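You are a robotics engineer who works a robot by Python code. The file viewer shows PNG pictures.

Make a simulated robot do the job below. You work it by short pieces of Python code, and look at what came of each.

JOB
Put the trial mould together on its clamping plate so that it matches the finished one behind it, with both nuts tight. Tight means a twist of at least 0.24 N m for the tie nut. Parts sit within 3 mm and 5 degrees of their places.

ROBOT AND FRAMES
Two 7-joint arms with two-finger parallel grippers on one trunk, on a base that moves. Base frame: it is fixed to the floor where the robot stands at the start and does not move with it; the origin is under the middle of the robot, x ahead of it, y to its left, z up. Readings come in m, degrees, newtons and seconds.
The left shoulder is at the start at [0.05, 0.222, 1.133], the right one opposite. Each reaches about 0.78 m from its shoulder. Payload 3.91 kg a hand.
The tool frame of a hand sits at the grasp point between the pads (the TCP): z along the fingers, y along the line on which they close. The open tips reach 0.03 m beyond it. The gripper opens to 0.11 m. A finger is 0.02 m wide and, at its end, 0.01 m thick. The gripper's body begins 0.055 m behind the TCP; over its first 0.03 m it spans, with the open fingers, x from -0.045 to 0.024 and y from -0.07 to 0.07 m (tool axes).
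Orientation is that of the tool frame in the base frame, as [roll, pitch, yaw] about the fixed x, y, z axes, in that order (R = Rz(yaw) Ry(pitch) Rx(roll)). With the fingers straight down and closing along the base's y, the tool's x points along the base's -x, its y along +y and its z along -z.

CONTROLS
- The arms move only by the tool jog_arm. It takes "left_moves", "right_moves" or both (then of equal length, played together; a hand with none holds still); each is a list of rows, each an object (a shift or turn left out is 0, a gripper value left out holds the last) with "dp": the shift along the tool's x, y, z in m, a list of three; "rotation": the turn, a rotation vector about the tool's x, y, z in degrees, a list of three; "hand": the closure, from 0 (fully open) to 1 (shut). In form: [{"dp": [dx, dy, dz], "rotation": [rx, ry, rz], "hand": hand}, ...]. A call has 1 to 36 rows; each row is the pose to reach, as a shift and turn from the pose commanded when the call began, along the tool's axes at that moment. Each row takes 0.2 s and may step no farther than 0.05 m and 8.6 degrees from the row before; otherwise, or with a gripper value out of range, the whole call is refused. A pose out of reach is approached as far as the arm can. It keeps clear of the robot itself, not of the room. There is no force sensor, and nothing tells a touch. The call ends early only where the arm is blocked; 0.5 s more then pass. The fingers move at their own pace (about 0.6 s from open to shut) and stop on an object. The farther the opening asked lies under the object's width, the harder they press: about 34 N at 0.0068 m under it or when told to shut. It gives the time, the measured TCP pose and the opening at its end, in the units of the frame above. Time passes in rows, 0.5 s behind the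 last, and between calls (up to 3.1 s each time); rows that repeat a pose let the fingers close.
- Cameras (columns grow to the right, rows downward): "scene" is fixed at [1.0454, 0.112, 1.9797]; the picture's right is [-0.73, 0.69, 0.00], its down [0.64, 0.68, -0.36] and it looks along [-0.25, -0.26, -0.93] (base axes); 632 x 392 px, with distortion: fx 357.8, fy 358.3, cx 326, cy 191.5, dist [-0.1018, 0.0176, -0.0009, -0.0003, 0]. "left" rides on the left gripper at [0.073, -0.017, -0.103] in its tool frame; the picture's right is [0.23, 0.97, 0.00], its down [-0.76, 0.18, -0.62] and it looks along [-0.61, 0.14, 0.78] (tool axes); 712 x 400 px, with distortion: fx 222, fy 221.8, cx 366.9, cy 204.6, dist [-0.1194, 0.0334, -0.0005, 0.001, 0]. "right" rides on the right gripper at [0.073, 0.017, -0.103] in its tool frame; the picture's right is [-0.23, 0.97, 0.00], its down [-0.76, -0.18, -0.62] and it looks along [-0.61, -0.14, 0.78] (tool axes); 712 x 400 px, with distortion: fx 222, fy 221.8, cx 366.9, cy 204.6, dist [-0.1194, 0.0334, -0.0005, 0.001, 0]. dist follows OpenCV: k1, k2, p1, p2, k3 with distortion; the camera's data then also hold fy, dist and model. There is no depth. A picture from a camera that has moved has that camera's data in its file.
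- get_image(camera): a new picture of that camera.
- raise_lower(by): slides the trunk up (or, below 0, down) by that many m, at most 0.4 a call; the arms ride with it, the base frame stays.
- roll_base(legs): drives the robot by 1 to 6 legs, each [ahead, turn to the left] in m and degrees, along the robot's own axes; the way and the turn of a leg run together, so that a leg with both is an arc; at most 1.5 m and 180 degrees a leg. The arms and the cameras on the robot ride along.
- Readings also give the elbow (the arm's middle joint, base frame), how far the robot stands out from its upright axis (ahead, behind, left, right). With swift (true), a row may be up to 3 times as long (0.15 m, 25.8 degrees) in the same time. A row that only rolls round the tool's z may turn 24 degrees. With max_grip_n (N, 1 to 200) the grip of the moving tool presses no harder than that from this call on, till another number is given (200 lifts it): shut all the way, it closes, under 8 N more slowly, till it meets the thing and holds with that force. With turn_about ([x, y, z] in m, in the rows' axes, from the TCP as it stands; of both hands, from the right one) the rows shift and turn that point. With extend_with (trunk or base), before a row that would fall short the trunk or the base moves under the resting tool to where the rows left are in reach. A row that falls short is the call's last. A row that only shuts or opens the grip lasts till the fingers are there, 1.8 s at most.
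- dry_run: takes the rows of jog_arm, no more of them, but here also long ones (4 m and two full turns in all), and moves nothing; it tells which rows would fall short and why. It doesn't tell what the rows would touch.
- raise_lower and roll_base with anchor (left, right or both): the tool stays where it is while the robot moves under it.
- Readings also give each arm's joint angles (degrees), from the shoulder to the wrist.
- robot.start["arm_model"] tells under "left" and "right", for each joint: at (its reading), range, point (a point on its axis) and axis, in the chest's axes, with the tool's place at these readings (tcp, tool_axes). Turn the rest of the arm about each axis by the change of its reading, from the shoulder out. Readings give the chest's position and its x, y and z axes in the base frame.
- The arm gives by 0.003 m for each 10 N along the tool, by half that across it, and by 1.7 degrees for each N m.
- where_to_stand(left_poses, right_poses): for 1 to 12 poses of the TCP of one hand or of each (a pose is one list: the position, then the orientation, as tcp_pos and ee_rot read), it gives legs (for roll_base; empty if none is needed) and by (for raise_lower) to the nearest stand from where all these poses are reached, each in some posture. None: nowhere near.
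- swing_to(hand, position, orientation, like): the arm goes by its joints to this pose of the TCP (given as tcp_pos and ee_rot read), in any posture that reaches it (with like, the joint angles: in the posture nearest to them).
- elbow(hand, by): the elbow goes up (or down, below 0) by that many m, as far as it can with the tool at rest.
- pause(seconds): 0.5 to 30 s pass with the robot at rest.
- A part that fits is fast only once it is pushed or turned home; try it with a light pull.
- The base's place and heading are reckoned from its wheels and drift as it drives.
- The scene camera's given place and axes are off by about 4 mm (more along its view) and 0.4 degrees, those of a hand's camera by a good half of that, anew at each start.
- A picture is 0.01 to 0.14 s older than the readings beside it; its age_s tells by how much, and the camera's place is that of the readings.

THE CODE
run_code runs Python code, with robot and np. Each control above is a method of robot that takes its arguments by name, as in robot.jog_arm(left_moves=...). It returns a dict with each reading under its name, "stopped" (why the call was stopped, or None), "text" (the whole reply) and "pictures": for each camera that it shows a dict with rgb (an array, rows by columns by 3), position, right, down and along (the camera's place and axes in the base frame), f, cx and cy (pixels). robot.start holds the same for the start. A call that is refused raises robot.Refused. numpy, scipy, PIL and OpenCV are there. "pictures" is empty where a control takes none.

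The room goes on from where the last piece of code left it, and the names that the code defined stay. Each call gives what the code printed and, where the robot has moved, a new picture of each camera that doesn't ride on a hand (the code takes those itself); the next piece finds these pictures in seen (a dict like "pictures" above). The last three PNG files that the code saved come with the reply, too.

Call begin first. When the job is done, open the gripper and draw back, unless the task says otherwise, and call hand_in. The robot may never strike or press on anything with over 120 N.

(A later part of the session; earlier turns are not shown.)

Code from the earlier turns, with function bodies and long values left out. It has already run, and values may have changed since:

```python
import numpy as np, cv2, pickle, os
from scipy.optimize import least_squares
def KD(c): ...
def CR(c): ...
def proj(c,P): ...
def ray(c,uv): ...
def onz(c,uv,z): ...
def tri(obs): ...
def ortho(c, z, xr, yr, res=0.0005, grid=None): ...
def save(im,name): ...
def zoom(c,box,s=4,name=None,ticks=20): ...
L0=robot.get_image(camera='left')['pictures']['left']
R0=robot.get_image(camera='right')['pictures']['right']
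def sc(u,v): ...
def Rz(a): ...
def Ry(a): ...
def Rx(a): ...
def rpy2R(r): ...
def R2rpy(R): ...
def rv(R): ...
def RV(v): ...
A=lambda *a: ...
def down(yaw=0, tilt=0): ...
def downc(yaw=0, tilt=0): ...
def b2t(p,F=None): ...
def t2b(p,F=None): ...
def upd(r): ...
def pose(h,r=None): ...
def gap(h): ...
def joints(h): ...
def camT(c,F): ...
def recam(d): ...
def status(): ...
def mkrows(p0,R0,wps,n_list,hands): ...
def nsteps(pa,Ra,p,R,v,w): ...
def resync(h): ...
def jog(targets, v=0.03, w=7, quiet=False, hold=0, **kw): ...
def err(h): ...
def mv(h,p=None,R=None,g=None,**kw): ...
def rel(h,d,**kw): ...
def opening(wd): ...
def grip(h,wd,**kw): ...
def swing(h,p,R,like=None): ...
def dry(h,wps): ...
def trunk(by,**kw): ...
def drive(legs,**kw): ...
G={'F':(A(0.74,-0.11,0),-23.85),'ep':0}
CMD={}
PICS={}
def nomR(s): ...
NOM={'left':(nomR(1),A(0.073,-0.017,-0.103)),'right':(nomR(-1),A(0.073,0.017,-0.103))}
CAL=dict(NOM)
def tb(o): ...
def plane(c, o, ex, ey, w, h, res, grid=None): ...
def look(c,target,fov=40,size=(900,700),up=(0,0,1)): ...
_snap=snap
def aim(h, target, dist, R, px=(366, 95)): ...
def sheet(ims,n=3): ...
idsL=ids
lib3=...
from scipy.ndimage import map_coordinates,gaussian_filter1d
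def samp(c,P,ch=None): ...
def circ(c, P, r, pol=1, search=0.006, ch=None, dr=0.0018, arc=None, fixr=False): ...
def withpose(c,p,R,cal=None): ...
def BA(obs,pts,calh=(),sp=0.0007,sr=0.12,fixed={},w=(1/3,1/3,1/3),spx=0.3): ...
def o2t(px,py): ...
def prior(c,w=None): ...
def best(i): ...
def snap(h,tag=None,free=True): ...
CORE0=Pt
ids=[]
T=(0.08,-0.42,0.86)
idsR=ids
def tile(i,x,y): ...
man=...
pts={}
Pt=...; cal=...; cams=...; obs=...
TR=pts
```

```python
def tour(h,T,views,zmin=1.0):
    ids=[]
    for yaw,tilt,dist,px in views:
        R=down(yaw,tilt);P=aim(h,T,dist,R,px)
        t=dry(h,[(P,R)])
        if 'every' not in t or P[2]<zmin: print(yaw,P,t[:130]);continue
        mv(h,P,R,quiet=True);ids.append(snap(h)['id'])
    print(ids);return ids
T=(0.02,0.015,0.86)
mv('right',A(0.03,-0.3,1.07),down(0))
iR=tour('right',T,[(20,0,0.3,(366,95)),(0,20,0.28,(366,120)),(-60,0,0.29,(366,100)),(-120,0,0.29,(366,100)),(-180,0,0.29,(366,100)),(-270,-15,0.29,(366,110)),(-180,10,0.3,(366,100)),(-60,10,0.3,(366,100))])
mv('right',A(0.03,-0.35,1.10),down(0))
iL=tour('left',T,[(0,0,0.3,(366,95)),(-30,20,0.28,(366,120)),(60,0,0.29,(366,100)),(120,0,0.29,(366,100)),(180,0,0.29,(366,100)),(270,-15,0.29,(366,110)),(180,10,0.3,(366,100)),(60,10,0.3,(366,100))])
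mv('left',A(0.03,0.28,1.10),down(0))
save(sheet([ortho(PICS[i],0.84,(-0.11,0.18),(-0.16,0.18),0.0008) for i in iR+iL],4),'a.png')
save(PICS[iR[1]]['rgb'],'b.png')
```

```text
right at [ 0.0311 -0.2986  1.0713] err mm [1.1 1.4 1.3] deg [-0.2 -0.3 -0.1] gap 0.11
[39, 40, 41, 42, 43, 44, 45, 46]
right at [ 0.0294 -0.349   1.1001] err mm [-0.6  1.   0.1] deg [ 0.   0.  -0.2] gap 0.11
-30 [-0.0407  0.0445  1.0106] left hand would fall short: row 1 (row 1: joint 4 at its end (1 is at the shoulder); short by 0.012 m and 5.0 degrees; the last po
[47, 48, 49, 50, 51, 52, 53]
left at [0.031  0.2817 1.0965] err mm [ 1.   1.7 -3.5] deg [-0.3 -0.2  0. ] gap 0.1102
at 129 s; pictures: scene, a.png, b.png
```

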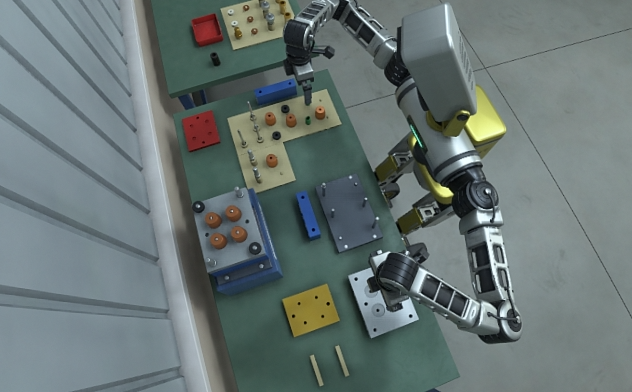

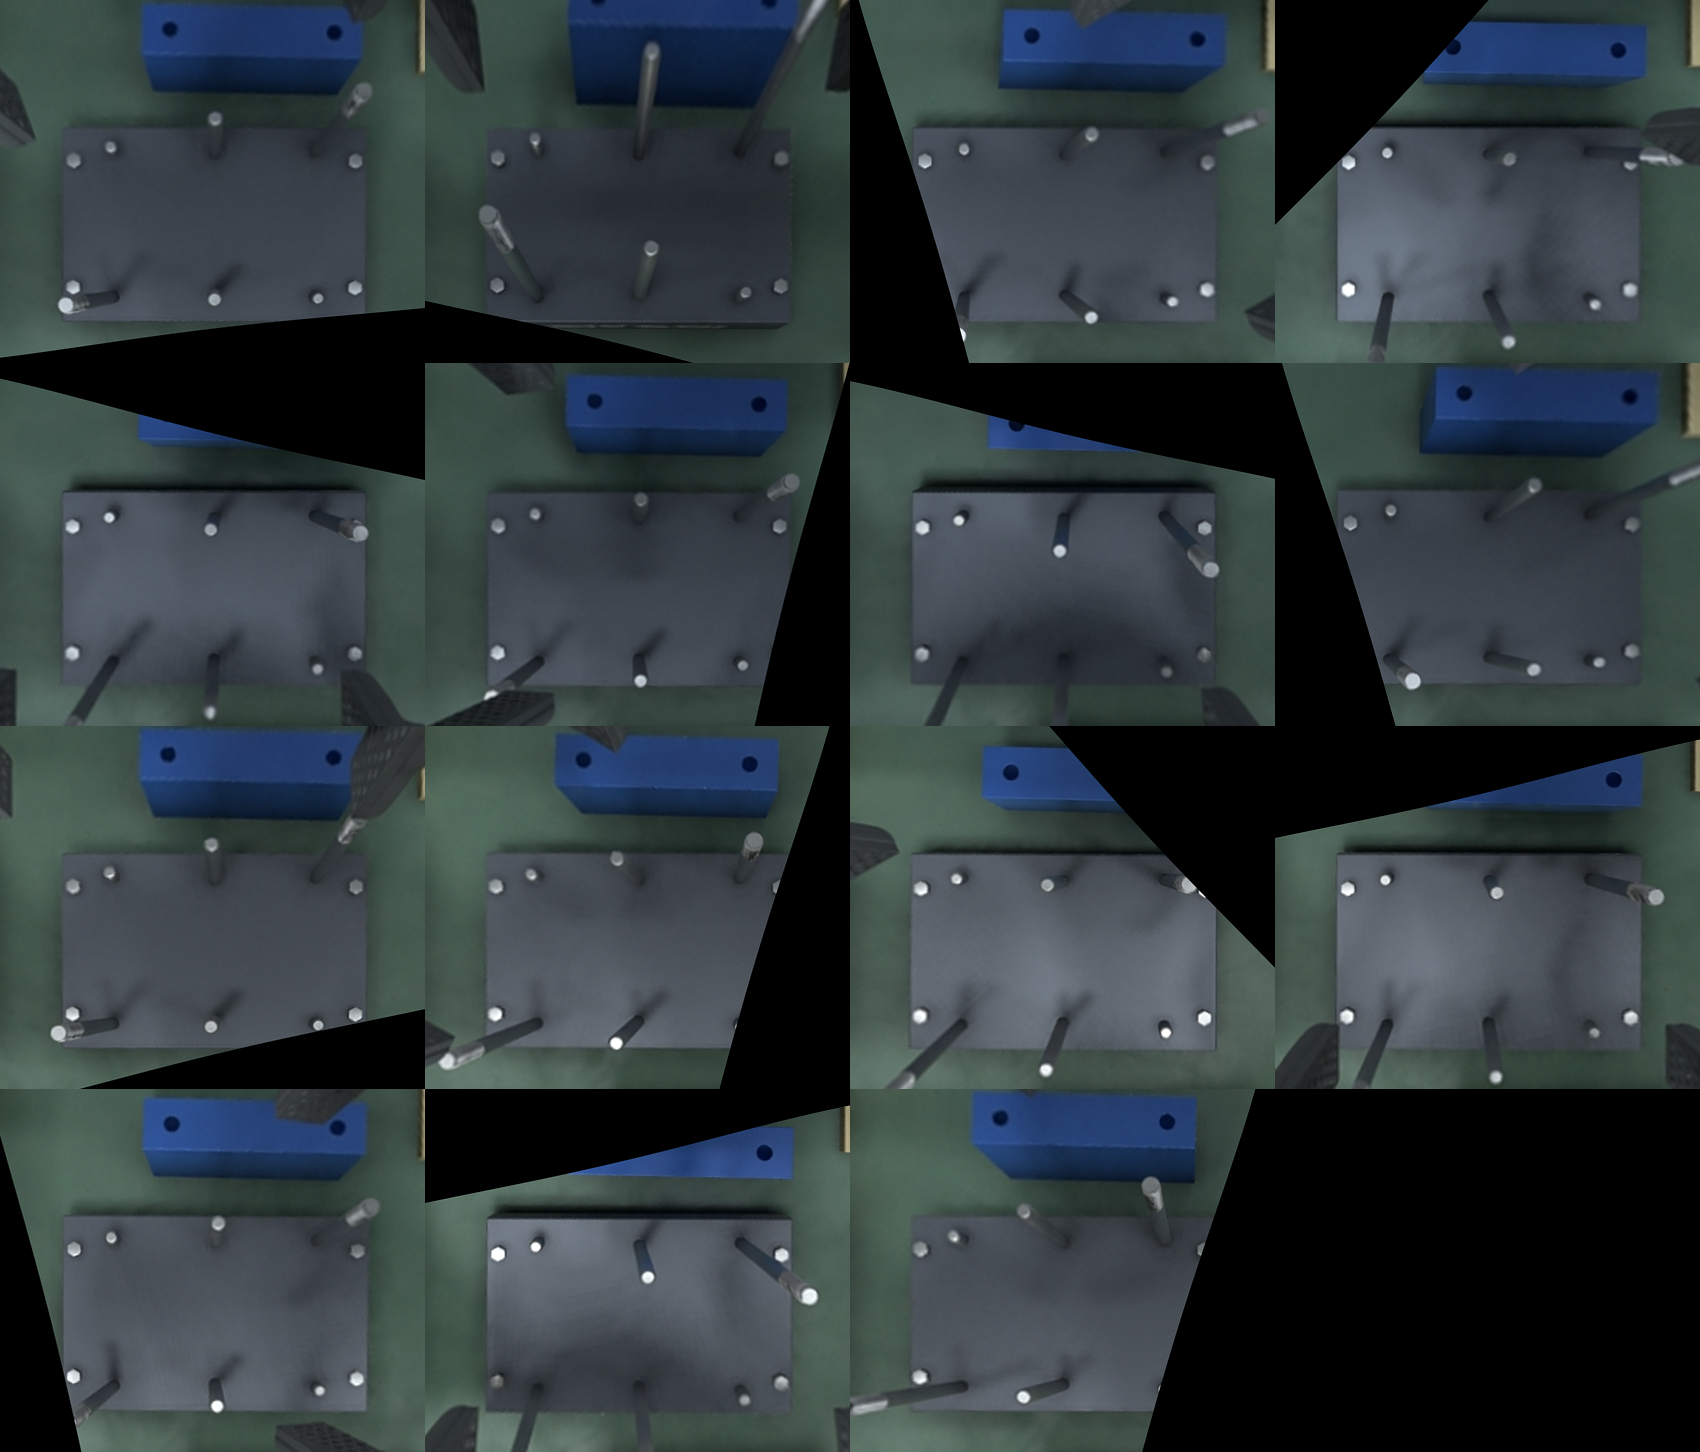

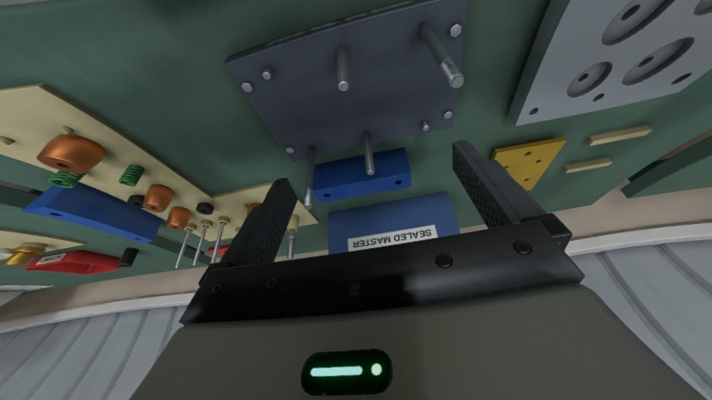

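```python
def tile(i,x,y): return (PICS[i],proj(PICS[i],(0.18-y*0.0008,0.18-x*0.0008,0.84))[0])
man={'gF':[(39,215,119),(40,227,49),(43,211,166),(45,210,188),(46,260,122)],'gN':[(39,215,299),(40,226,248),(43,210,349),(46,259,306)],
'tF':[(39,363,91),(43,360,170),(45,361,207)],'tN':[(39,65,305),(40,63,215),(46,138,318)],
'dF':[(39,111,147),(40,110,139),(43,110,154),(45,109,157),(46,116,147)],'dN':[(39,318,298),(40,321,293),(43,317,305),(45,317,309),(46,324,299)],
'w1':[(39,73,160),(40,73,158),(43,72,163),(45,72,164),(46,75,160)],'w2':[(39,356,161),(40,356,158),(45,354,164),(46,357,161)],'w3':[(39,72,287),(40,72,285),(43,72,290),(45,71,291)],'w4':[(39,355,288),(40,356,286),(43,355,290),(45,353,292),(46,357,288)],
'b1':[(39,170,29),(46,189,30),(49,161,46)],'b2':[(39,335,33),(46,355,33),(42,343,49)]}
pts={}
for n,o in man.items():
    pts[n],e=tri([tile(*a) for a in o]);print(n,pts[n],e)
RAD={'g':0.0037,'t':0.0037,'d':0.0037,'w':0.0052,'b':0.0055}
def detect(ids,pts,cams=None,search=0.003,verbose=False,res=0.25,con=6):
    obs=[]
    for i in ids:
        c=cams[i] if cams and i in cams else best(i);s=''
        for n,P in pts.items():
            f=circ(c,P,RAD[n[0]],1 if n[0] in 'bchk' else -1,search,dr=0.0015)
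            if f and f['res']<res and f['con']>con and abs(f['r']-RAD[n[0]])<0.0008: obs.append((i,n,f['uv']));s+=' %s r%.1f'%(n,f['r']*1e3)
        if verbose:print(i,s)
    return obs
cams=None
for it in range(2):
    obs=detect(iR+iL,pts,cams,0.003 if it==0 else 0.0007,it)
    cal,cams,Pt=BA(obs,pts);pts.update(Pt)
for n in Pt: print(n,Pt[n])
for i in cams:
    c=PICS[i];d=cams[i]
    print(i,c['h'],'cam',((c['tp']-d['p'])*1e3).round(1),'rd',((c['rd'][0]-d['p'])*1e3).round(1),'cmd',((c['cmd'][0]-d['p'])*1e3).round(1))
camsC=cams;CP=pts;obsC=obs
```

```text
gF [0.056  0.0088 0.9114] [0.39, 0.4, 0.51, 0.37, 0.53]
gN [-0.0558  0.0091  0.9105] [0.62, 0.81, 0.44, 0.56]
tF [ 0.0577 -0.071   0.9435] [0.37, 0.6, 0.25]
tN [-0.0575  0.0896  0.9426] [0.13, 1.08, 1.15]
dF [0.0581 0.0886 0.8523] [0.43, 0.48, 0.38, 0.31, 0.57]
dN [-0.0583 -0.071   0.8519] [0.53, 0.84, 0.2, 0.44, 0.36]
w1 [0.0503 0.1202 0.8447] [0.25, 0.39, 0.27, 0.2, 0.43]
w2 [ 0.05   -0.1024  0.8442] [0.61, 0.07, 0.57, 0.09]
w3 [-0.0498  0.1208  0.8446] [0.25, 0.17, 0.22, 0.26]
w4 [-0.0503 -0.102   0.8446] [0.32, 0.42, 0.47, 0.84, 0.21]
b1 [0.1338 0.0406 0.8763] [0.28, 0.1, 0.31]
b2 [ 0.1326 -0.0771  0.874 ] [0.26, 0.3, 0.43]
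BA px median 0.13 max 6.17 cost 85.2
39  gF r4.1 gN r3.6 tF r3.6 tN r4.0 dF r3.9 dN r3.7 w1 r5.4 w2 r5.4 w3 r5.2 w4 r5.2 b1 r5.2 b2 r5.3
40  gF r4.2 gN r4.1 tN r3.9 dF r4.1 dN r4.0 w1 r5.4 w2 r5.4 w3 r5.4 w4 r5.4 b2 r5.0
41  gF r4.1 gN r3.6 dF r3.9 dN r3.6 w1 r5.3 w2 r5.3 w4 r5.2 b1 r5.4 b2 r5.3
42  gF r3.7 gN r3.7 tF r3.7 tN r4.1 dF r3.7 dN r3.6 w1 r5.2 w2 r5.4 w3 r5.2 w4 r5.1 b2 r5.4
43  gF r3.6 gN r3.2 tF r4.0 tN r3.8 dF r3.7 dN r3.7 w1 r5.2 w3 r5.1 w4 r5.2
44  gF r4.0 gN r3.6 tF r4.0 tN r3.1 dF r3.8 dN r3.7 w1 r5.5 w2 r5.3 w3 r5.2 b1 r5.2 b2 r5.4
45  gF r3.6 gN r3.5 tF r4.0 dF r3.6 dN r3.8 w1 r5.2 w2 r5.2 w3 r5.1 w4 r5.2
46  gF r4.2 gN r3.7 tF r3.6 tN r4.0 dF r3.9 w1 r5.3 w2 r5.3 w4 r5.3 b1 r5.3 b2 r5.0
47  gF r4.0 gN r3.6 tN r4.0 dF r4.1 dN r3.7 w1 r5.3 w2 r5.3 w3 r5.2 w4 r5.2 b1 r5.3 b2 r5.2
48  gF r4.0 gN r3.6 tF r4.0 tN r4.0 dF r3.9 w1 r5.3 w3 r5.2 b1 r5.4 b2 r5.5
49  gF r3.6 gN r3.5 tN r4.0 dF r3.7 dN r3.6 w1 r5.2 w3 r5.0 w4 r5.2 b1 r5.5
50  gF r3.6 gN r3.4 tF r4.0 tN r3.9 dF r3.6 dN r3.4 w1 r5.2 w3 r5.2 w4 r5.2 b2 r5.5
51  gF r4.1 gN r3.5 tF r3.6 dF r3.9 dN r3.2 w1 r5.2 w2 r5.3 w3 r5.1 w4 r5.1 b1 r5.5 b2 r5.3
52  gF r3.5 gN r3.0 tF r4.1 dF r3.6 dN r3.7 w1 r5.3 w2 r5.1 w3 r4.8 w4 r5.3 b2 r5.6
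53  gF r3.9 gN r3.6 tF r3.9 dF r3.7 w1 r5.5 w3 r5.4 b1 r5.3 b2 r5.5
BA px median 0.11 max 0.66 cost 33.1
gF [0.0561 0.0089 0.9114]
gN [-0.0562  0.0094  0.9113]
tF [ 0.0582 -0.0713  0.9442]
tN [-0.0575  0.0896  0.9439]
dF [0.0582 0.0889 0.8533]
dN [-0.0584 -0.0707  0.8531]
w1 [0.0505 0.12   0.8455]
w2 [ 0.0498 -0.1024  0.8451]
w3 [-0.0495  0.1204  0.8455]
w4 [-0.0504 -0.1018  0.8454]
b1 [0.1334 0.0407 0.8773]
b2 [ 0.1308 -0.0756  0.8773]
39 right cam [ 0.1  0.6 -0. ] rd [ 0.1  0.7 -0.4] cmd [ 0.7 -1.8 -1.9]
40 right cam [0.4 2.2 0.4] rd [-0.1 -0.5  0.6] cmd [-0.7 -0.1 -1.8]
41 right cam [0.9 0.5 1.3] rd [-0.  -0.8 -0.3] cmd [-0.2 -0.2 -1.1]
42 right cam [0.6 1.5 0.2] rd [ 0.1  0.2 -1.1] cmd [-0.4 -0.8 -0.9]
43 right cam [0.4 0.8 0.8] rd [-1.3 -0.7 -1. ] cmd [ 0.1 -0.6 -0.9]
44 right cam [-0.3  0.5 -0.3] rd [-0.9  1.1 -1.1] cmd [-0.2 -0.1 -1.8]
45 right cam [-0.4  1.3  0.2] rd [-0.3 -0.1 -1.9] cmd [-0.7 -0.3 -0.4]
46 right cam [ 0.6  0.9 -0.5] rd [ 0.7 -0.4 -1.1] cmd [ 0.8 -0.8 -0.7]
47 left cam [ 0.1 -0.  -0.2] rd [-1.1 -0.2  0.4] cmd [-0.1 -0.3  1.1]
48 left cam [1.3 0.8 0.4] rd [-0.6 -1.3  0.4] cmd [-0.2 -0.5  1.1]
49 left cam [0.7 0.7 1.3] rd [-0.8 -0.3  0.4] cmd [-0.  -0.3  1.6]
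50 left cam [1.4 1.5 1. ] rd [-0.8 -0.4 -0.1] cmd [-0.3 -0.   1. ]
51 left cam [0.9 0.4 0.5] rd [-0.2 -0.8  0.5] cmd [ 0.1 -1.2  1.1]
52 left cam [-0.   0.9  1.1] rd [-0.9  0.1 -0.3] cmd [ 0.4 -0.5  0.7]
53 left cam [0.4 0.2 0. ] rd [ 0.3 -0.6  0.5] cmd [-0.7 -1.2  0.9]
at 129 s; pictures: none, as the robot has not moved
```

```python
iY=tour('left',(0.22,0.27,0.84),[(0,20,0.26,(366,110)),(45,0,0.26,(366,100)),(90,10,0.26,(366,100)),(135,0,0.26,(366,130)),(0,0,0.28,(366,130))],0.97)
mv('left',A(0.03,0.28,1.10),down(0))
mv('right',A(0.15,-0.42,1.10),down(0,20))
ids=[]
for P,R in [(A(0.28,-0.42,1.06),down(0,25)),(A(0.33,-0.45,1.06),down(-20,30)),(A(0.30,-0.50,1.06),down(10,30)),(A(0.33,-0.40,1.05),down(-45,30))]:
    t=dry('right',[(P,R)]);print(t[:200])
    if 'every' in t: mv('right',P,R);ids.append(snap('right')['id'])
iRed=ids
save(sheet([ortho(PICS[i],0.845,(0.12,0.32),(0.17,0.37),0.0005) for i in iY]+[ortho(PICS[i],0.835,(0.3,0.5),(-0.57,-0.37),0.0005) for i in iRed],3),'a.png')
save(PICS[iRed[-1]]['rgb'],'b.png')
```

```text
[54, 55, 56, 57, 58]
left at [0.0297 0.2802 1.0981] err mm [-0.3  0.2 -1.9] deg [ 0.1 -0.1  0.1] gap 0.1102
right at [ 0.1502 -0.4181  1.1017] err mm [0.2 1.9 1.7] deg [ 0.2 -0.   0. ] gap 0.11
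every row is in reach
right at [ 0.2802 -0.4194  1.06  ] err mm [0.2 0.6 0. ] deg [-0.  -0.   0.2] gap 0.11
every row is in reach
right at [ 0.3295 -0.4496  1.061 ] err mm [-0.5  0.4  1. ] deg [ 0.2 -0.2 -0.1] gap 0.11
right hand would fall short: row 1 (row 1: joint 7 at its end (1 is at the shoulder); short by 0.02 m and 10.0 degrees; another posture of the arm reaches the last pose; with extend_with the robot loo
every row is in reach
right at [ 0.3308 -0.3997  1.0506] err mm [0.8 0.3 0.6] deg [-0.1 -0.3 -0.3] gap 0.11
at 148 s; pictures: scene, a.png, b.png
```

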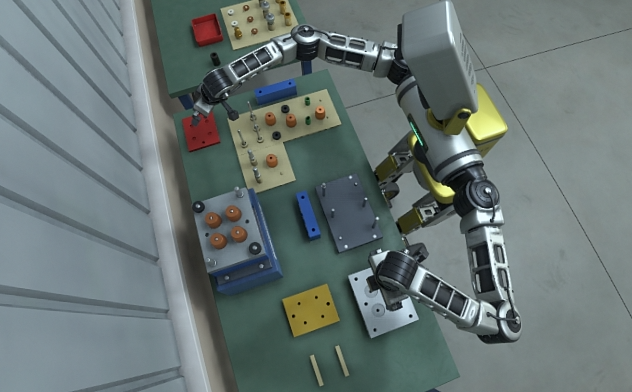

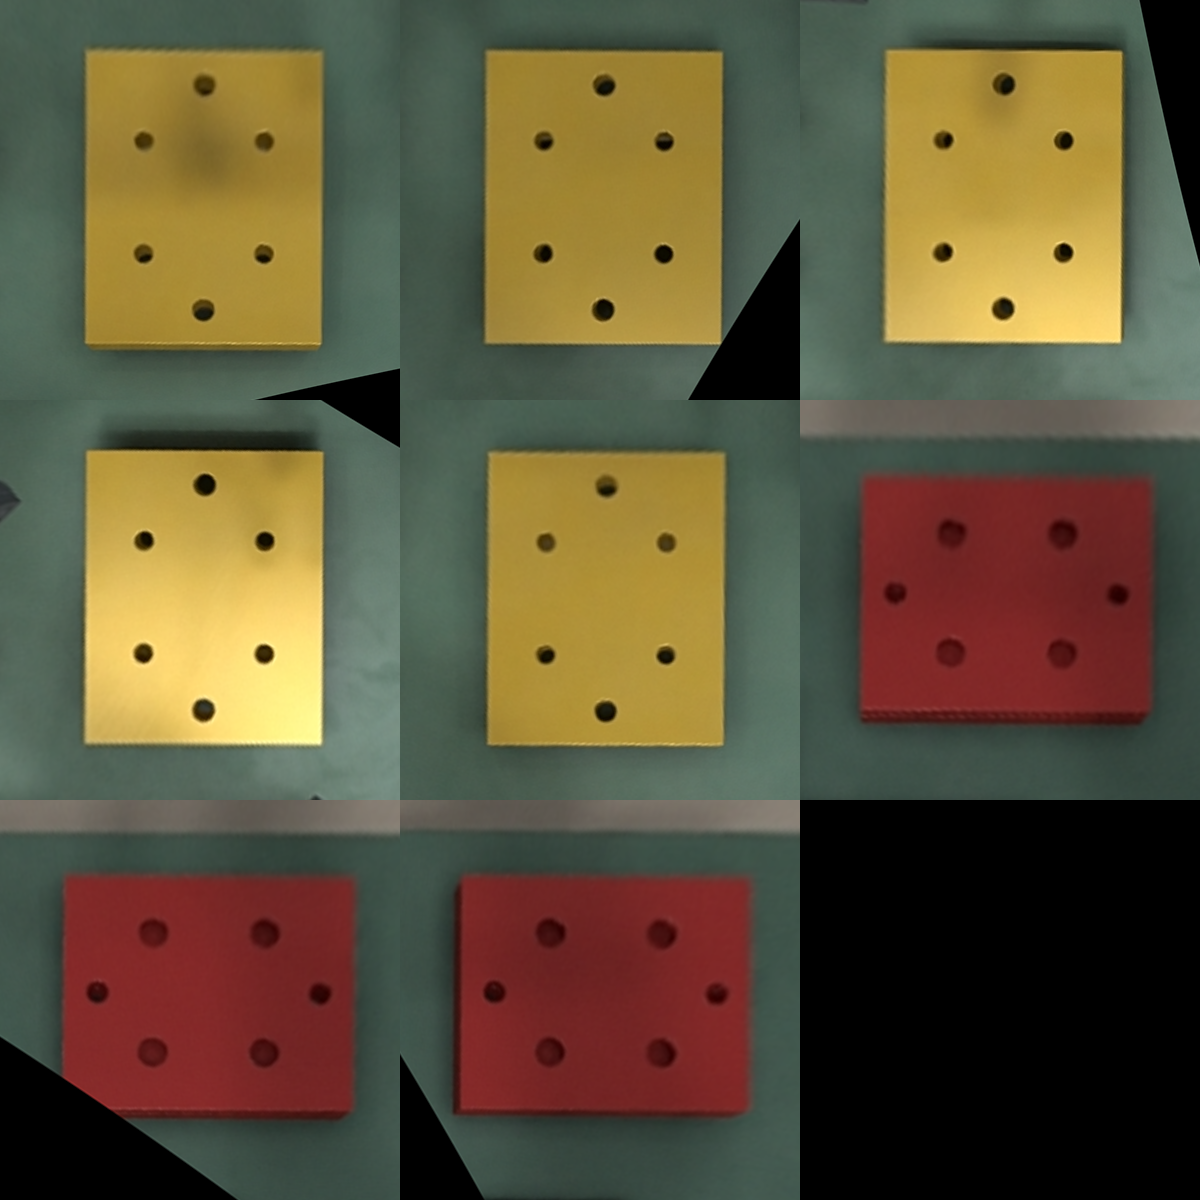

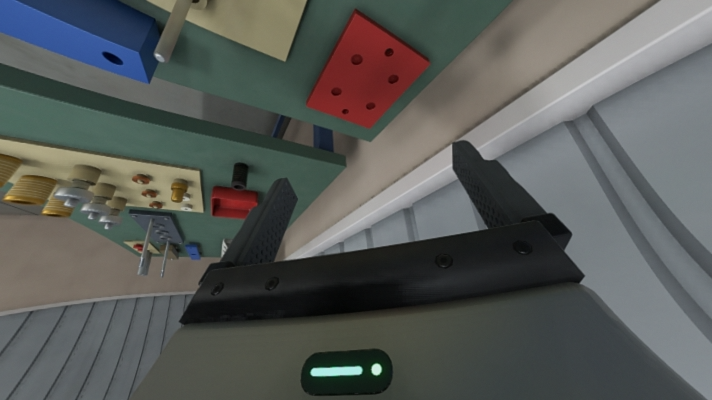

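```python
def rigid2(Aa,Bb):
    Aa=A(Aa)[:,:2];Bb=A(Bb)[:,:2];a=Aa-Aa.mean(0);b=Bb-Bb.mean(0)
    th=np.degrees(np.arctan2((a[:,0]*b[:,1]-a[:,1]*b[:,0]).sum(),(a*b).sum()))
    t=Bb.mean(0)-Rz(th)[:2,:2]@Aa.mean(0)
    return t,th,np.linalg.norm(Aa@Rz(th)[:2,:2].T+t-Bb,axis=1)*1e3
CM={'gF':A(0.056,0,0.9113),'gN':A(-0.056,0,0.9113),'tF':A(0.058,-0.08,0.944),'tN':A(-0.058,0.08,0.944),'dF':A(0.058,0.08,0.8533),'dN':A(-0.058,-0.08,0.8533),
'w1':A(0.05,0.111,0.8454),'w2':A(0.05,-0.111,0.8454),'w3':A(-0.05,0.111,0.8454),'w4':A(-0.05,-0.111,0.8454)}
t,th,e=rigid2([CM[k] for k in CM],[CP[k] for k in CM]);print(t,th,e)
def reframe(t,th,ep=None):
    # the frame T is found at (t,th) in the present T: make that the new T
    o=A(t[0],t[1],0);Q=Rz(-th);f=lambda p:Q@(A(p)-o)
    G['F']=(t2b(o),G['F'][1]+th)
    for h in CMD: CMD[h]=(f(CMD[h][0]),Q@CMD[h][1])
    seen_=set()
    for k,c in PICS.items():
        if id(c) in seen_ or c.get('ep')!=G['ep']: continue
        seen_.add(id(c))
        c['tp']=f(c['tp']);c['tR']=Q@c['tR']
        if 'rd' in c:
            c['rd']=(f(c['rd'][0]),Q@c['rd'][1]);c['cmd']=(f(c['cmd'][0]),Q@c['cmd'][1]);c.update(best(c))
    return f
f=reframe(t,th)
for D in(CP,TR,CORE0):
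    for k in D: D[k]=f(D[k])
print(CP);print(TR);print(CORE0)
RAD.update(h=0.0055,c=0.0055,k=0.0205,e=0.0047,p=0.0072)
def detect(ids,pts,cams=None,search=0.003,verbose=False,res=0.25,con=6,ch=None):
    obs=[]
    for i in ids:
        c=cams[i] if cams and i in cams else best(i);s=''
        for n,P in pts.items():
            f=circ(c,P,RAD[n[0]],1 if n[0] in 'bchkep' else -1,search,dr=0.0015,ch=ch)
            if f and f['res']<res and f['con']>con and abs(f['r']-RAD[n[0]])<0.0008: obs.append((i,n,f['uv']));s+=' %s r%.1f'%(n,f['r']*1e3)
        if verbose:print(i,s)
    return obs
YM={'h0':A(0.056,0,0),'h1':A(-0.056,0,0),'e0':A(0.028,0.03,0),'e1':A(0.028,-0.03,0),'e2':A(-0.028,0.03,0),'e3':A(-0.028,-0.03,0)}
RM={k.replace('e','p'):v for k,v in YM.items()}
def locate(ids,M,c0,yaw0,search=0.006,**kw):
    pts={k:A(c0)+Rz(yaw0)@v for k,v in M.items()};cams=None
    for it in range(2):
        obs=detect(ids,pts,cams,search if it==0 else 0.001,it,**kw)
        cal,cams,Pt=BA(obs,pts);pts.update(Pt)
    ks=[k for k in M if sum(o[1]==k for o in obs)>=2]
    t,th,e=rigid2([M[k] for k in ks],[Pt[k] for k in ks]);z=A([Pt[k][2]-M[k][2] for k in ks])
    print('centre',t,'yaw %.2f'%th,'z',z,'res',e.round(2))
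    return A(*t,z.mean()),th,cams
YEL=locate(iY,YM,f((0.2215,0.268,0.845)),0)
RED=locate(iRed,RM,f((0.403,-0.474,0.835)),90,ch=(1,0,0),con=3)
save(sheet([best(i)['rgb'] for i in [iY[0],iY[4],iR[1],iRed[0],28,38]],2),'a.png')
```

```text
[0.0001 0.0091] -0.21760516837848676 [0.0607 0.2621 0.4301 0.2718 0.1558 0.1921 0.0599 0.3251 0.1596 0.1182]
{'gF': array([0.056 , 0.    , 0.9114]), 'gN': array([-0.0563,  0.0001,  0.9113]), 'tF': array([ 0.0584, -0.0802,  0.9442]), 'tN': array([-0.0579,  0.0802,  0.9439]), 'dF': array([0.0578, 0.08  , 0.8533]), 'dN': array([-0.0582, -0.08  ,  0.8531]), 'w1': array([0.05  , 0.1111, 0.8455]), 'w2': array([ 0.0501, -0.1113,  0.8451]), 'w3': array([-0.0501,  0.1112,  0.8455]), 'w4': array([-0.0501, -0.1111,  0.8454]), 'b1': array([0.1332, 0.0321, 0.8773]), 'b2': array([ 0.131 , -0.0842,  0.8773])}
{'bf': array([ 0.1511, -0.5363,  0.8774]), 'bn': array([ 0.0352, -0.5366,  0.8773]), 'cA': array([ 0.1468, -0.4285,  0.8692]), 'cB': array([ 0.0764, -0.3957,  0.8693]), 'cC': array([-0.0363, -0.3918,  0.8695]), 'cD': array([ 0.1891, -0.2612,  0.8693]), 'n1': array([ 0.1457, -0.3572,  0.8424]), 'n2': array([ 0.0815, -0.4568,  0.8433]), 's1': array([ 0.0175, -0.3764,  0.8636]), 's2': array([-0.0072, -0.4572,  0.8651])}
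{'c0': array([0.0584, 0.3799, 0.8609]), 'c1': array([0.0563, 0.3   , 0.8609]), 'c2': array([0.0582, 0.2199, 0.8608]), 'c3': array([-0.0577,  0.3801,  0.861 ]), 'c4': array([-0.0558,  0.3001,  0.861 ]), 'c5': array([-0.0578,  0.22  ,  0.861 ])}
BA px median 0.05 max 0.13 cost 2.0
54  h0 r5.2 h1 r5.5 e0 r4.6 e1 r4.6 e2 r4.7 e3 r4.7
55  h0 r5.4 h1 r5.5 e0 r4.6 e1 r4.7 e2 r4.7 e3 r4.6
56  h0 r5.5 h1 r5.5 e0 r4.6 e1 r4.7 e2 r4.7 e3 r4.8
57  h0 r5.5 h1 r5.7 e0 r4.8 e1 r4.8 e2 r4.8 e3 r4.8
58  h0 r5.4 h1 r5.4 e0 r4.6 e1 r4.7 e2 r4.5 e3 r4.5
BA px median 0.05 max 0.13 cost 2.0
centre [0.2204 0.2599] yaw -0.04 z [0.845  0.8449 0.8448 0.845  0.8447 0.8449] res [0.24 0.31 0.19 0.19 0.2  0.17]
BA px median 0.03 max 0.07 cost 0.5
59  h0 r5.4 h1 r5.0 p0 r7.3 p1 r7.1 p2 r7.3 p3 r7.2
60  h0 r5.4 h1 r5.2 p0 r7.4 p1 r7.3 p2 r7.2 p3 r7.2
61  h0 r5.4 h1 r5.3 p0 r7.4 p1 r7.4 p2 r7.3 p3 r7.3
BA px median 0.03 max 0.07 cost 0.5
centre [ 0.4067 -0.4817] yaw 89.70 z [0.8326 0.8327 0.8331 0.8328 0.8332 0.8331] res [0.23 0.36 0.2  0.05 0.19 0.23]
at 148 s; pictures: a.png
```

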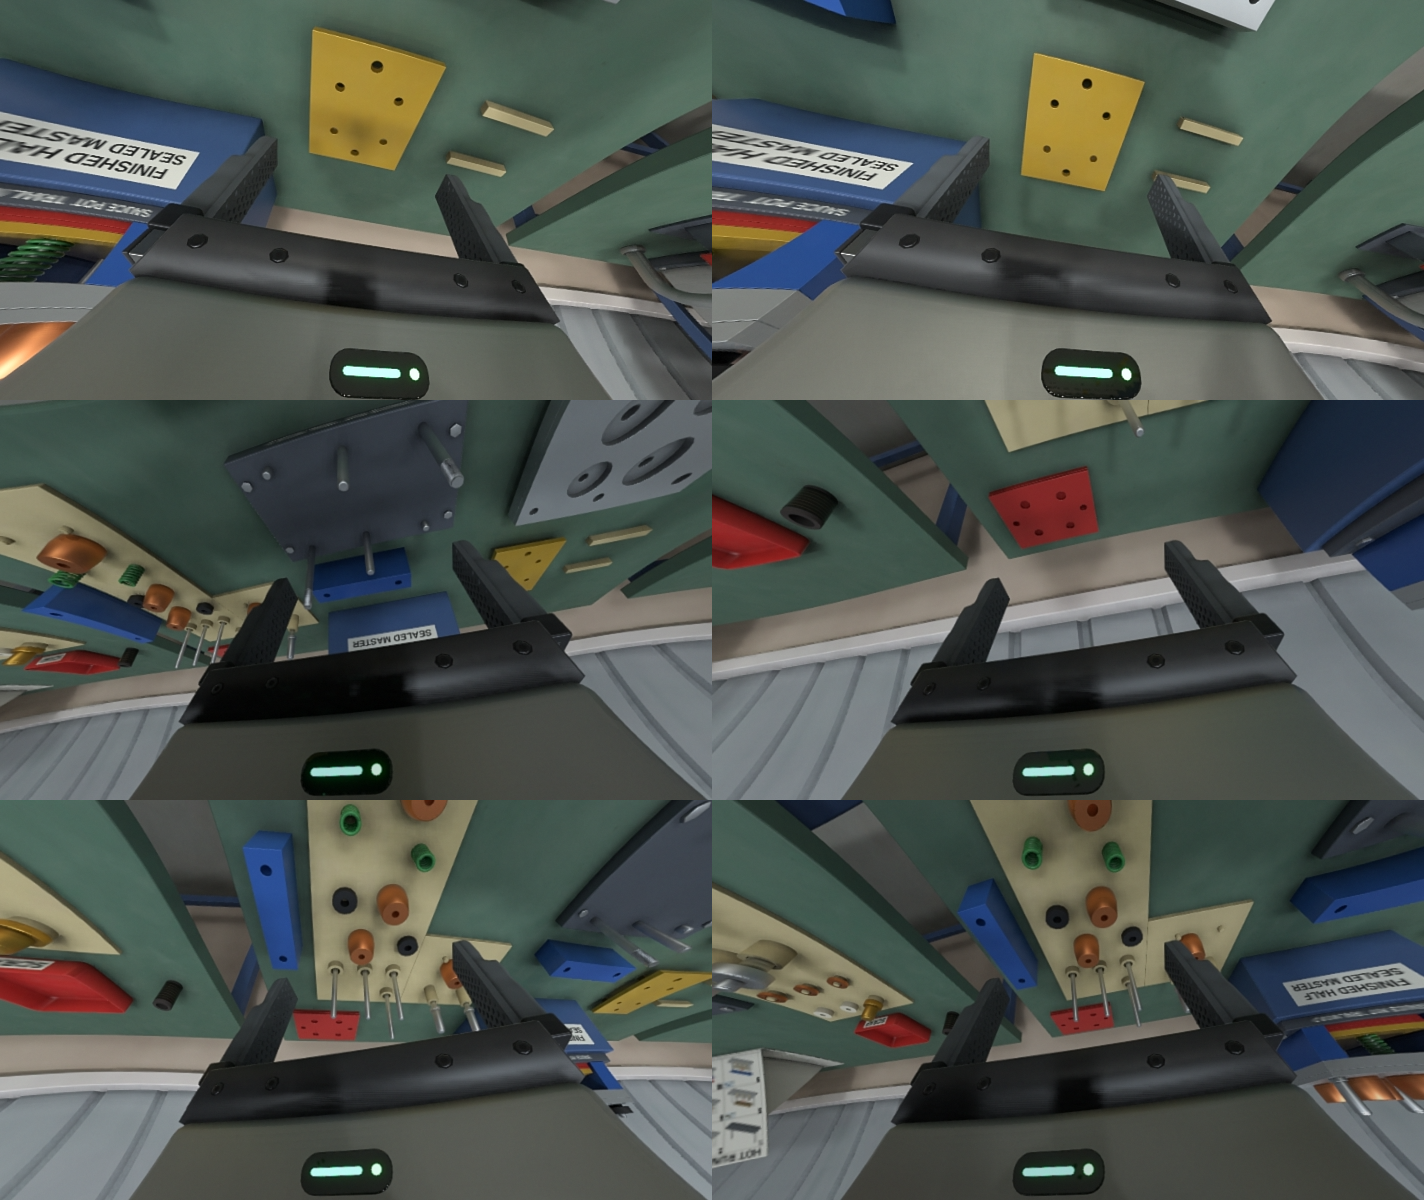

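```python
ZT=0.823
print('ped front-left',onz(best(iY[0]),[(262,120)],ZT),onz(best(iY[4]),[(980-712,140)],ZT))
print('ped right side',onz(best(iRed[0]),[(1259-712,490-400),(1309-712,401-400)],ZT))
print('table back right',onz(best(iRed[0]),[(1009-712,557-400)],ZT),'nb',onz(best(iRed[0]),[(962-712,535-400)],ZT))
print('tray back',onz(best(iRed[0]),[(1009-712,451-400)],ZT+0.006))
def tile(i,x,y):
    c=best(i);P=f((0.33-y*0.001,-0.17-x*0.001,0.86));return (c,proj(c,P)[0])
man={'p1':[(27,171,62),(28,147,16),(29,178,70),(30,197,90),(33,148,91),(37,216,99)],'p2':[(27,237,62),(28,219,16),(30,264,90),(33,217,92),(37,285,99),(36,231,47)],'p3':[(27,304,63),(28,288,16),(29,315,70),(34,263,78),(36,296,47)],'p4':[(30,197,7),(33,149,9),(37,218,18)],'pil1':[(29,65,13),(33,38,33),(34,22,22),(37,102,40)]}
for n,o in man.items():
    TR[n],e=tri([tile(*a) for a in o]);print(n,TR[n],e)
mv('right',A(0.1,-0.35,1.12),down(0,20))
mv('right',A(0.0,-0.13,1.08),down(90,35)@Rz(0))
mv('left',A(0.0,0.10,1.10),down(0,0),1.0)
status()
c=snap('right');save(np.ascontiguousarray(c['rgb'][::-1,::-1]),'a.png')
```

```text
ped front-left [[0.2745 0.1339 0.823 ]] [[0.265  0.1375 0.823 ]]
ped right side [[ 0.452  -0.1266  0.823 ]
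 [ 0.3345 -0.1341  0.823 ]]
table back right [[ 0.4911 -0.5929  0.823 ]] nb [[ 0.4082 -0.6428  0.823 ]]
tray back [[ 0.2992 -0.4976  0.829 ]]
p1 [ 0.2051 -0.365   0.9342] [0.59, 0.66, 1.17, 0.76, 1.81, 0.46]
p2 [ 0.2052 -0.4155  0.9338] [0.83, 0.5, 0.51, 3.04, 0.65, 2.26]
p3 [ 0.2059 -0.4648  0.9335] [0.11, 0.45, 0.96, 0.74, 0.97]
p4 [ 0.2641 -0.3653  0.9357] [2.12, 2.43, 0.19]
pil1 [ 0.2488 -0.2809  0.932 ] [0.87, 1.31, 0.47, 0.97]
right at [ 0.1006 -0.3504  1.1198] err mm [ 0.6 -0.4 -0.2] deg [-0.3 -0.2  0.2] gap 0.11
right at [ 0.0175 -0.1671  1.0871] err mm [ 17.5 -37.1   7.1] deg [ -1.9   2.3 -15.2] gap 0.11
left at [-0.0013  0.1015  1.0987] err mm [-1.3  1.5 -1.3] deg [0.1 0.  0.1] gap 0.0001
left [-0.0013  0.1015  1.0987] z [-0.     0.002 -1.   ] y [-0.001  1.     0.002] gap 0.0001 q [108.8  48.1 -78.7 125.3 -64.7 102.8 -99. ] elb [-0.064  0.375  1.215]
right [ 0.0167 -0.1668  1.0871] z [ 0.118  0.53  -0.84 ] y [-0.964  0.264  0.031] gap 0.11 q [  53.7   29.6  -19.   131.6  -88.3  114.6 -172.4] elb [-0.041 -0.421  1.005]
base [-0.3129 -0.055 ] 0.27 chest [-0.3122 -0.055   1.1445] out [0.399, 0.293, 0.494, 0.43] t 155.1
at 155 s; pictures: scene, a.png
```

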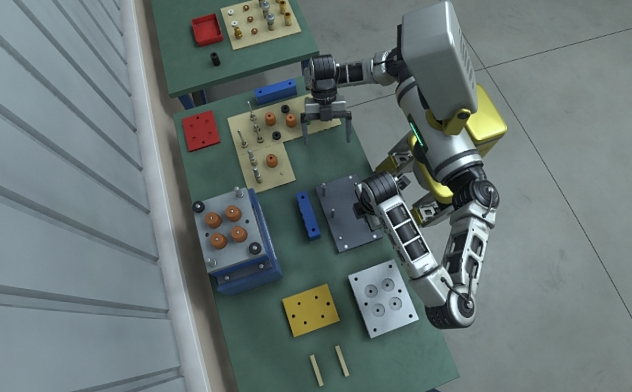

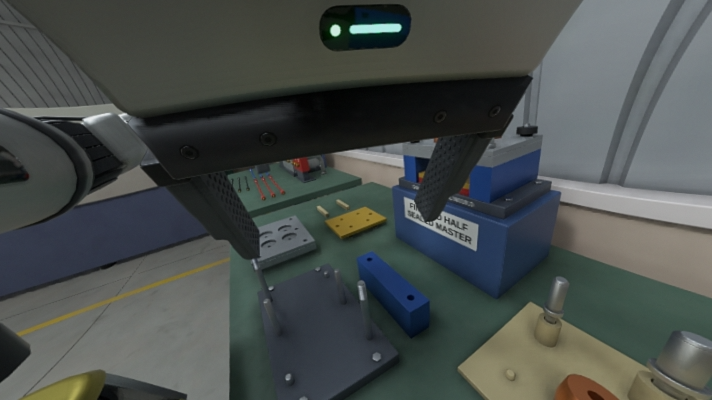

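```python
lib4='''
AM=robot.start['arm_model']
def fk(h,q,chest=None,heading=0,full=False):
    m=AM[h];R=np.eye(3);t=np.zeros(3);P=[]
    for i in range(7):
        p=A(m['point'][i]);a=A(m['axis'][i]);a/=np.linalg.norm(a)
        P.append(R@p+t)
        Ri=RV(a*(q[i]-m['at'][i]));t=R@(p-Ri@p)+t;R=R@Ri
    tp=R@A(m['tcp'])+t;TR_=R@A(m['tool_axes']).T
    if chest is not None:
        H=Rz(heading);tp=H@tp+chest;TR_=H@TR_;P=[H@p+chest for p in P]
    return (tp,TR_,P) if full else (tp,TR_)
def chest():
    r=G['r'];return b2t(r['chest position']),r['robot x, y, heading'][2]-G['F'][1]
def iks(h,p,R,ch=None,step=15,margin=3):
    # all postures, sampled over the swivel angle
    c,hd=ch or chest();m=AM[h];rg=A(m['range'])
    out=[]
    rng=np.random.default_rng(0)
    for k in range(24):
        q0=rg[:,0]+(rg[:,1]-rg[:,0])*rng.uniform(0.15,0.85,7)
        def fun(q):
            tp,tr=fk(h,q,c,hd);return np.r_[(tp-p)*1000,rv(tr@R.T)*3,(q-q0)*0.002]
        s=least_squares(fun,q0,bounds=(rg[:,0]+margin,rg[:,1]-margin),max_nfev=60)
        if np.abs(s.fun[:6]).max()<1:
            mg=np.minimum(s.x-rg[:,0],rg[:,1]-s.x);P=fk(h,s.x,c,hd,True)[2]
            out.append((float(mg[[0,1,2,4,5,6]].min()),s.x.round(0),P[3].round(3),P[5].round(3)))
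    return sorted(out,key=lambda o:-o[0])
class Short(Exception): pass
def jog(targets,v=0.03,w=7,quiet=False,hold=0,check=True,**kw):
    st={h:CMD[h] for h in targets}
    tg={h:(st[h][0] if t[0] is None else A(t[0]),st[h][1] if t[1] is None else t[1],t[2]) for h,t in targets.items()}
    N=max(nsteps(*st[h],tg[h][0],tg[h][1],v,w) for h in tg)
    if check and any(t[0] is not None or t[1] is not None for t in targets.values()):
        n=min(N,12)
        t=robot.dry_run(**{h+'_moves':mkrows(*st[h],[tg[h][:2]],[n],[None]) for h in tg})['text']
        if 'every row is in reach' not in t or 'short' in t: raise Short(t)
    done=0
    while done<N:
        n=min(N-done,max(1,min(34,int(150/w)) if max(np.linalg.norm(rv(st[h][1].T@tg[h][1])) for h in tg)>150 else 34)); f=(done+n)/N; args={};ends={}
        for h in tg:
            p=st[h][0]+(tg[h][0]-st[h][0])*f;R=st[h][1]@RV(rv(st[h][1].T@tg[h][1])*f)
            rows=mkrows(*CMD[h],[(p,R)],[n],[tg[h][2]])
            if done+n==N: rows+= [rows[-1]]*min(hold,36-n)
            args[h+'_moves']=rows;ends[h]=(p,R)
        r=upd(robot.jog_arm(**args,**kw));done+=n
        extra=[l for l in r['text'].split('\\n') if not l.startswith(('time_s','left_','right_','trunk travel','robot x','stands out','chest '))]
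        if extra: print('NOTE',extra)
        if r['stopped'] or any('short' in l for l in extra):
            for h in tg: resync(h)
            raise Short(str(r['stopped']))
        for h in tg: CMD[h]=ends[h]
    if not quiet:
        for h in tg: print(h,'at',pose(h)[0],'err mm',err(h)[0].round(1),'deg',err(h)[1].round(1),'gap',gap(h),'elb z %.2f'%G['r'][h+'_elbow'][2])
    return True
'''
open('lib4.py','w').write(lib4); exec(lib4)
for h in('left','right'):
    c,hd=chest();tp,tr=fk(h,joints(h),c,hd);print(tp-pose(h)[0],rv(tr@pose(h)[1].T))
resync('right')
mv('right',A(0.0,-0.30,1.12),down(0,10));status()
for R,nm in[(down(90,30),'camera out'),(downc(90,30),'camera in')]:
    for o in iks('right',A(0,-0.07,0.87),R)[:3]:print(nm,o)
```

```text
[-0.0007  0.0028 -0.0003] [ 0.0638 -0.0879 -0.1046]
[0.0009 0.0019 0.0009] [-0.1324 -0.0201  0.1405]
NOTE ["right joints allow a turn about the tool's z of: [280.0, -60.0]"]
right at [-0.0018 -0.3005  1.1204] err mm [-1.8 -0.5  0.4] deg [ 0.1 -0.2 -0.2] gap 0.11 elb z 1.18
left [-0.0018  0.1018  1.0985] z [ 0.002 -0.    -1.   ] y [ 0.001  1.    -0.   ] gap 0.0001 q [108.8  48.3 -79.  125.4 -64.8 102.4 -99.2] elb [-0.063  0.376  1.217]
right [-0.0018 -0.3005  1.1204] z [ 0.177  0.001 -0.984] y [0.004 1.    0.002] gap 0.11 q [ 101.6   66.4  -63.6  130.9  -70.5  110.1 -111.4] elb [-0.129 -0.542  1.183]
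base [-0.3129 -0.055 ] 0.27 chest [-0.3129 -0.0566  1.1469] out [0.356, 0.293, 0.495, 0.554] t 158.0
camera out (39.305103347705824, array([ 44.,  35., -66., 125.,  63., -76., -13.]), array([-0.079, -0.435,  0.971]), array([-0.   , -0.165,  1.035]))
camera out (35.353110773684776, array([ 39.,  33., -61., 125.,  61., -80., -15.]), array([-0.09 , -0.427,  0.954]), array([-0.   , -0.165,  1.035]))
camera out (26.897365004051977, array([ 30.,  28., -51., 125.,  57., -88., -20.]), array([-0.114, -0.404,  0.92 ]), array([-0.   , -0.165,  1.035]))
camera in (53.68913082605229, array([  69.,   39.,  -93.,  125., -110.,   56.,   -4.]), array([-0.034, -0.451,  1.06 ]), array([ 0.   , -0.165,  1.034]))
camera in (52.834701821363495, array([  71.,   39.,  -94.,  125., -110.,   55.,   -3.]), array([-0.032, -0.45 ,  1.065]), array([ 0.   , -0.165,  1.034]))
camera in (43.49989087399341, array([  49.,   37.,  -71.,  125., -115.,   72.,  -11.]), array([-0.068, -0.442,  0.989]), array([ 0.   , -0.165,  1.034]))
at 158 s; pictures: scene
```

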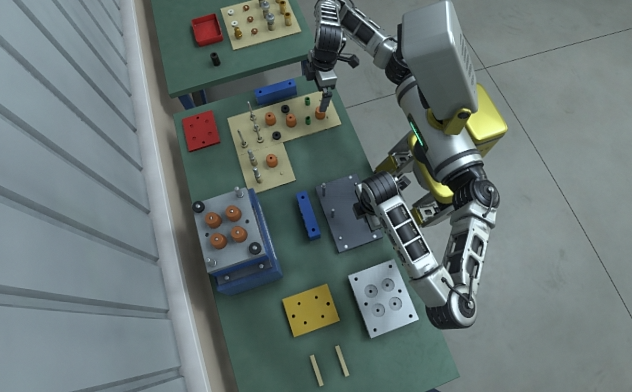

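```python
mv('left',A(0.05,0.10,1.17),down(0),0.6)
mv('right',A(0.05,-0.25,1.12),down(-90,0))
mv('right',A(0.05,-0.10,1.10),downc(90,88));status()
ims=[]
for yaw in(0,90):
    mv('left',A(0.05,-0.04,1.175),down(yaw))
    c=snap('right');p,R=pose('left')
    if yaw==0: im=plane(c,p+R@A(0.04,-0.022,-0.06),-R[:,0],R[:,2],0.08,0.1,0.000125)
    else: im=plane(c,p+R@A(0.010,-0.06,-0.06),R[:,1],R[:,2],0.12,0.1,0.000125)
    for k in range(0,im.shape[0],80):
        for j in range(0,im.shape[1],80): cv2.drawMarker(im,(j,k),(255,255,0),0,6,1)
    ims.append(im[:800]);save(c['rgb'],'b%d.png'%yaw)
save(np.hstack(ims),'a.png')
```

```text
NOTE ["left joints allow a turn about the tool's z of: [60.0, -310.0]"]
left at [0.0484 0.1008 1.1704] err mm [-1.6  0.8  0.4] deg [-0.   0.1  0.1] gap 0.0437 elb z 1.27
NOTE ["right joints allow a turn about the tool's z of: [200.0, -150.0]"]
right at [ 0.0503 -0.2496  1.1205] err mm [0.3 0.4 0.5] deg [ 0.1  0.1 -0. ] gap 0.11 elb z 1.22
NOTE ["right joints allow a turn about the tool's z of: [310.0, -130.0]"]
right at [ 0.0503 -0.0984  1.0996] err mm [ 0.3  1.6 -0.4] deg [ 0.3 -0.   0.1] gap 0.11 elb z 1.07
left [0.0482 0.1008 1.1701] z [ 0. -0. -1.] y [-0.001  1.    -0.   ] gap 0.0437 q [ 122.8   42.   -87.8  106.2  -59.   105.5 -111.3] elb [-0.066  0.35   1.273]
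right [ 0.0503 -0.0984  1.0996] z [-0.001  1.    -0.03 ] y [1.    0.001 0.001] gap 0.11 q [ 60.2  59.6 -63.7 123.1 -28.7  32.  -71.9] elb [-0.114 -0.528  1.07 ]
base [-0.3129 -0.055 ] 0.27 chest [-0.313  -0.0568  1.1442] out [0.432, 0.293, 0.467, 0.538] t 165.2
NOTE ["left joints allow a turn about the tool's z of: [70.0, -310.0]"]
left at [ 0.0505 -0.0383  1.1744] err mm [ 0.5  1.7 -0.6] deg [0.1 0.  0.1] gap 0.0437 elb z 1.30
NOTE ["left joints allow a turn about the tool's z of: [160.0, -220.0]"]
left at [ 0.0495 -0.0398  1.1754] err mm [-0.5  0.2  0.4] deg [ 0.1 -0.1  0.2] gap 0.0437 elb z 1.36
at 170 s; pictures: scene, b0.png, b90.png, a.png
```

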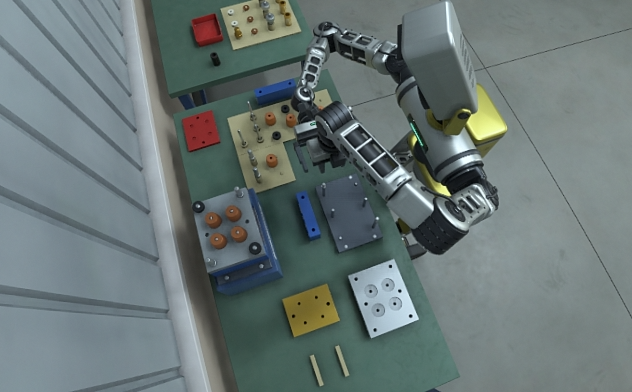

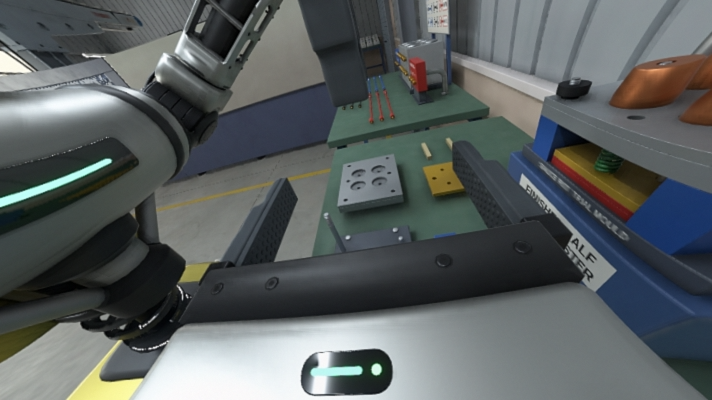

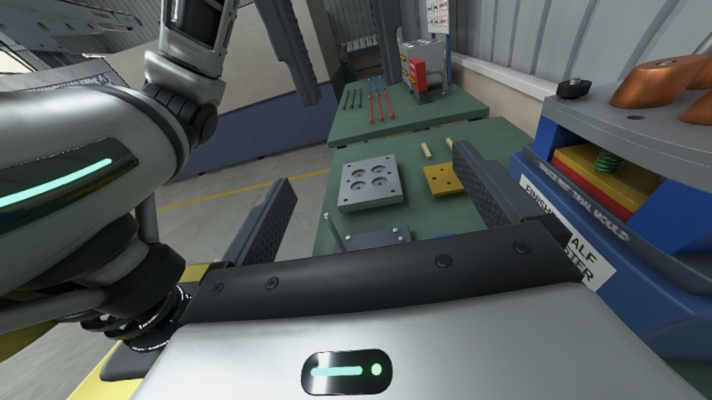

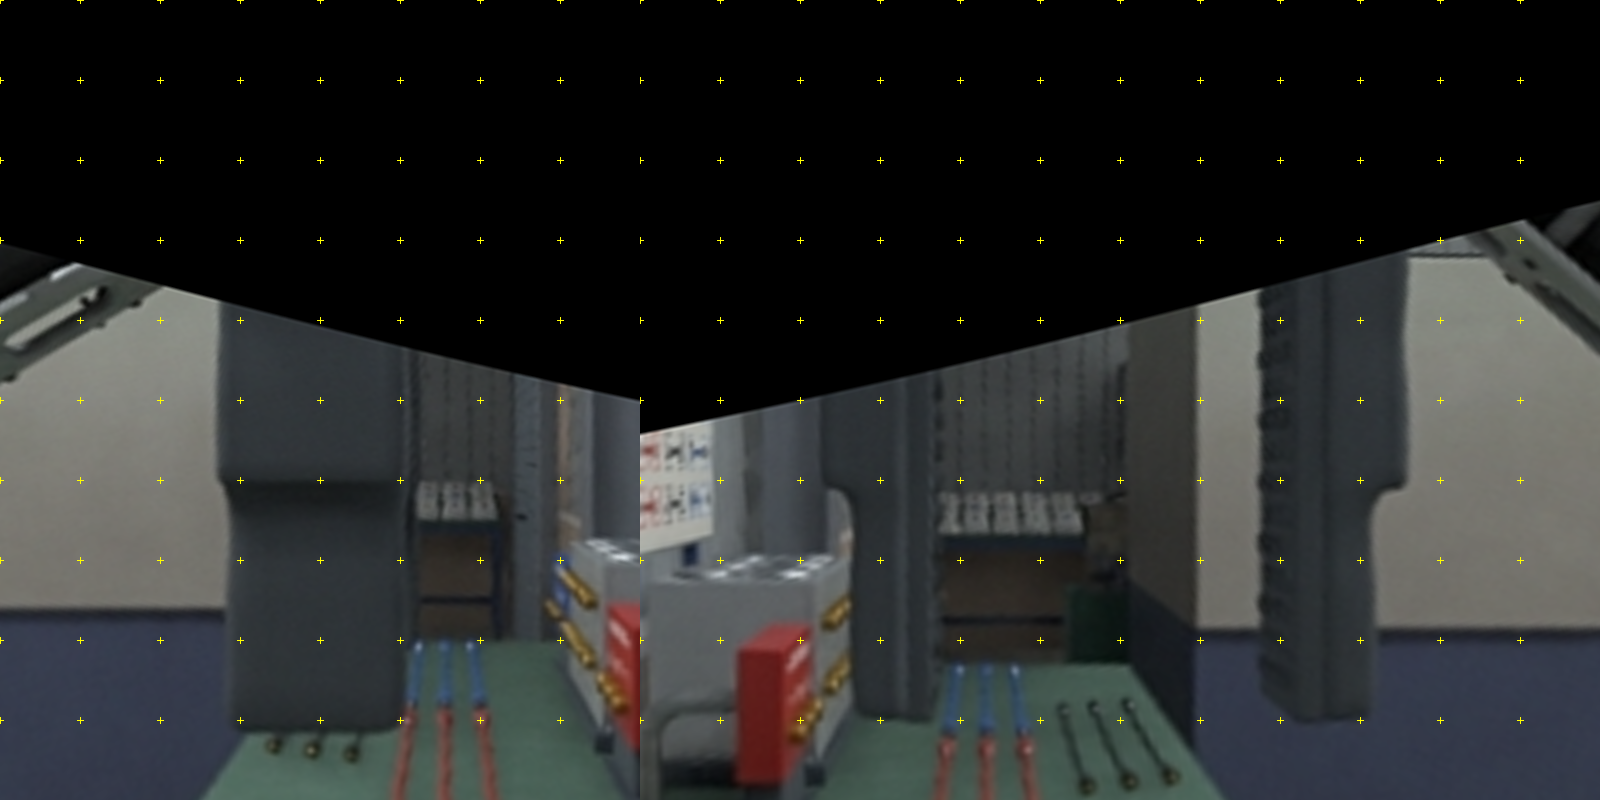

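```python
_jog=jog
lib4=lib4.replace("'stands out','chest ')","'stands out','chest ','left joints allow','right joints allow')");exec(lib4)
mv('left',A(0.05,0.15,1.17),down(0),0.0)
mv('right',A(0.05,-0.25,1.12),down(-90,0))
FS=(A(0.74,-0.11,0),-23.85)
R0T=camT(R0,G['F']);L0T=camT(L0,G['F'])
print(onz(R0T,[(322,101),(289,96),(507,140),(537,139)],0),onz(L0T,[(256,38),(422,161)],0))
zoom(R0,(180,60,400,240),5,'a.png');zoom(L0,(40,0,300,130),4,'b.png')
status()
```

```text
left at [0.0483 0.1508 1.169 ] err mm [-1.7  0.8 -1. ] deg [-0.3 -0.1 -0.2] gap 0.1097 elb z 1.26
right at [ 0.0493 -0.252   1.1191] err mm [-0.7 -2.  -0.9] deg [ 0.1 -0.  -0.2] gap 0.11 elb z 1.23
[[-0.0922 -0.5511  0.    ]
 [-0.0894 -0.7282  0.    ]
 [-0.0969  0.5588  0.    ]
 [-0.1475  0.7474  0.    ]] [[-0.0895 -0.5526  0.    ]
 [-0.0935  0.5575  0.    ]]
left [0.0485 0.1504 1.169 ] z [-0.    -0.003 -1.   ] y [ 0.001  1.    -0.003] gap 0.1097 q [ 124.3   50.4  -90.2  107.8  -60.2  107.3 -118.1] elb [-0.094  0.386  1.262]
right [ 0.0493 -0.252   1.1191] z [ 0.     0.002 -1.   ] y [ 1.    -0.004  0.   ] gap 0.11 q [112.5  51.3 -84.2 114.2 -67.  104.9 -23. ] elb [-0.074 -0.499  1.229]
base [-0.3129 -0.055 ] 0.27 chest [-0.3112 -0.0561  1.1483] out [0.432, 0.293, 0.5, 0.504] t 175.9
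at 176 s; pictures: scene, a.png, b.png
```

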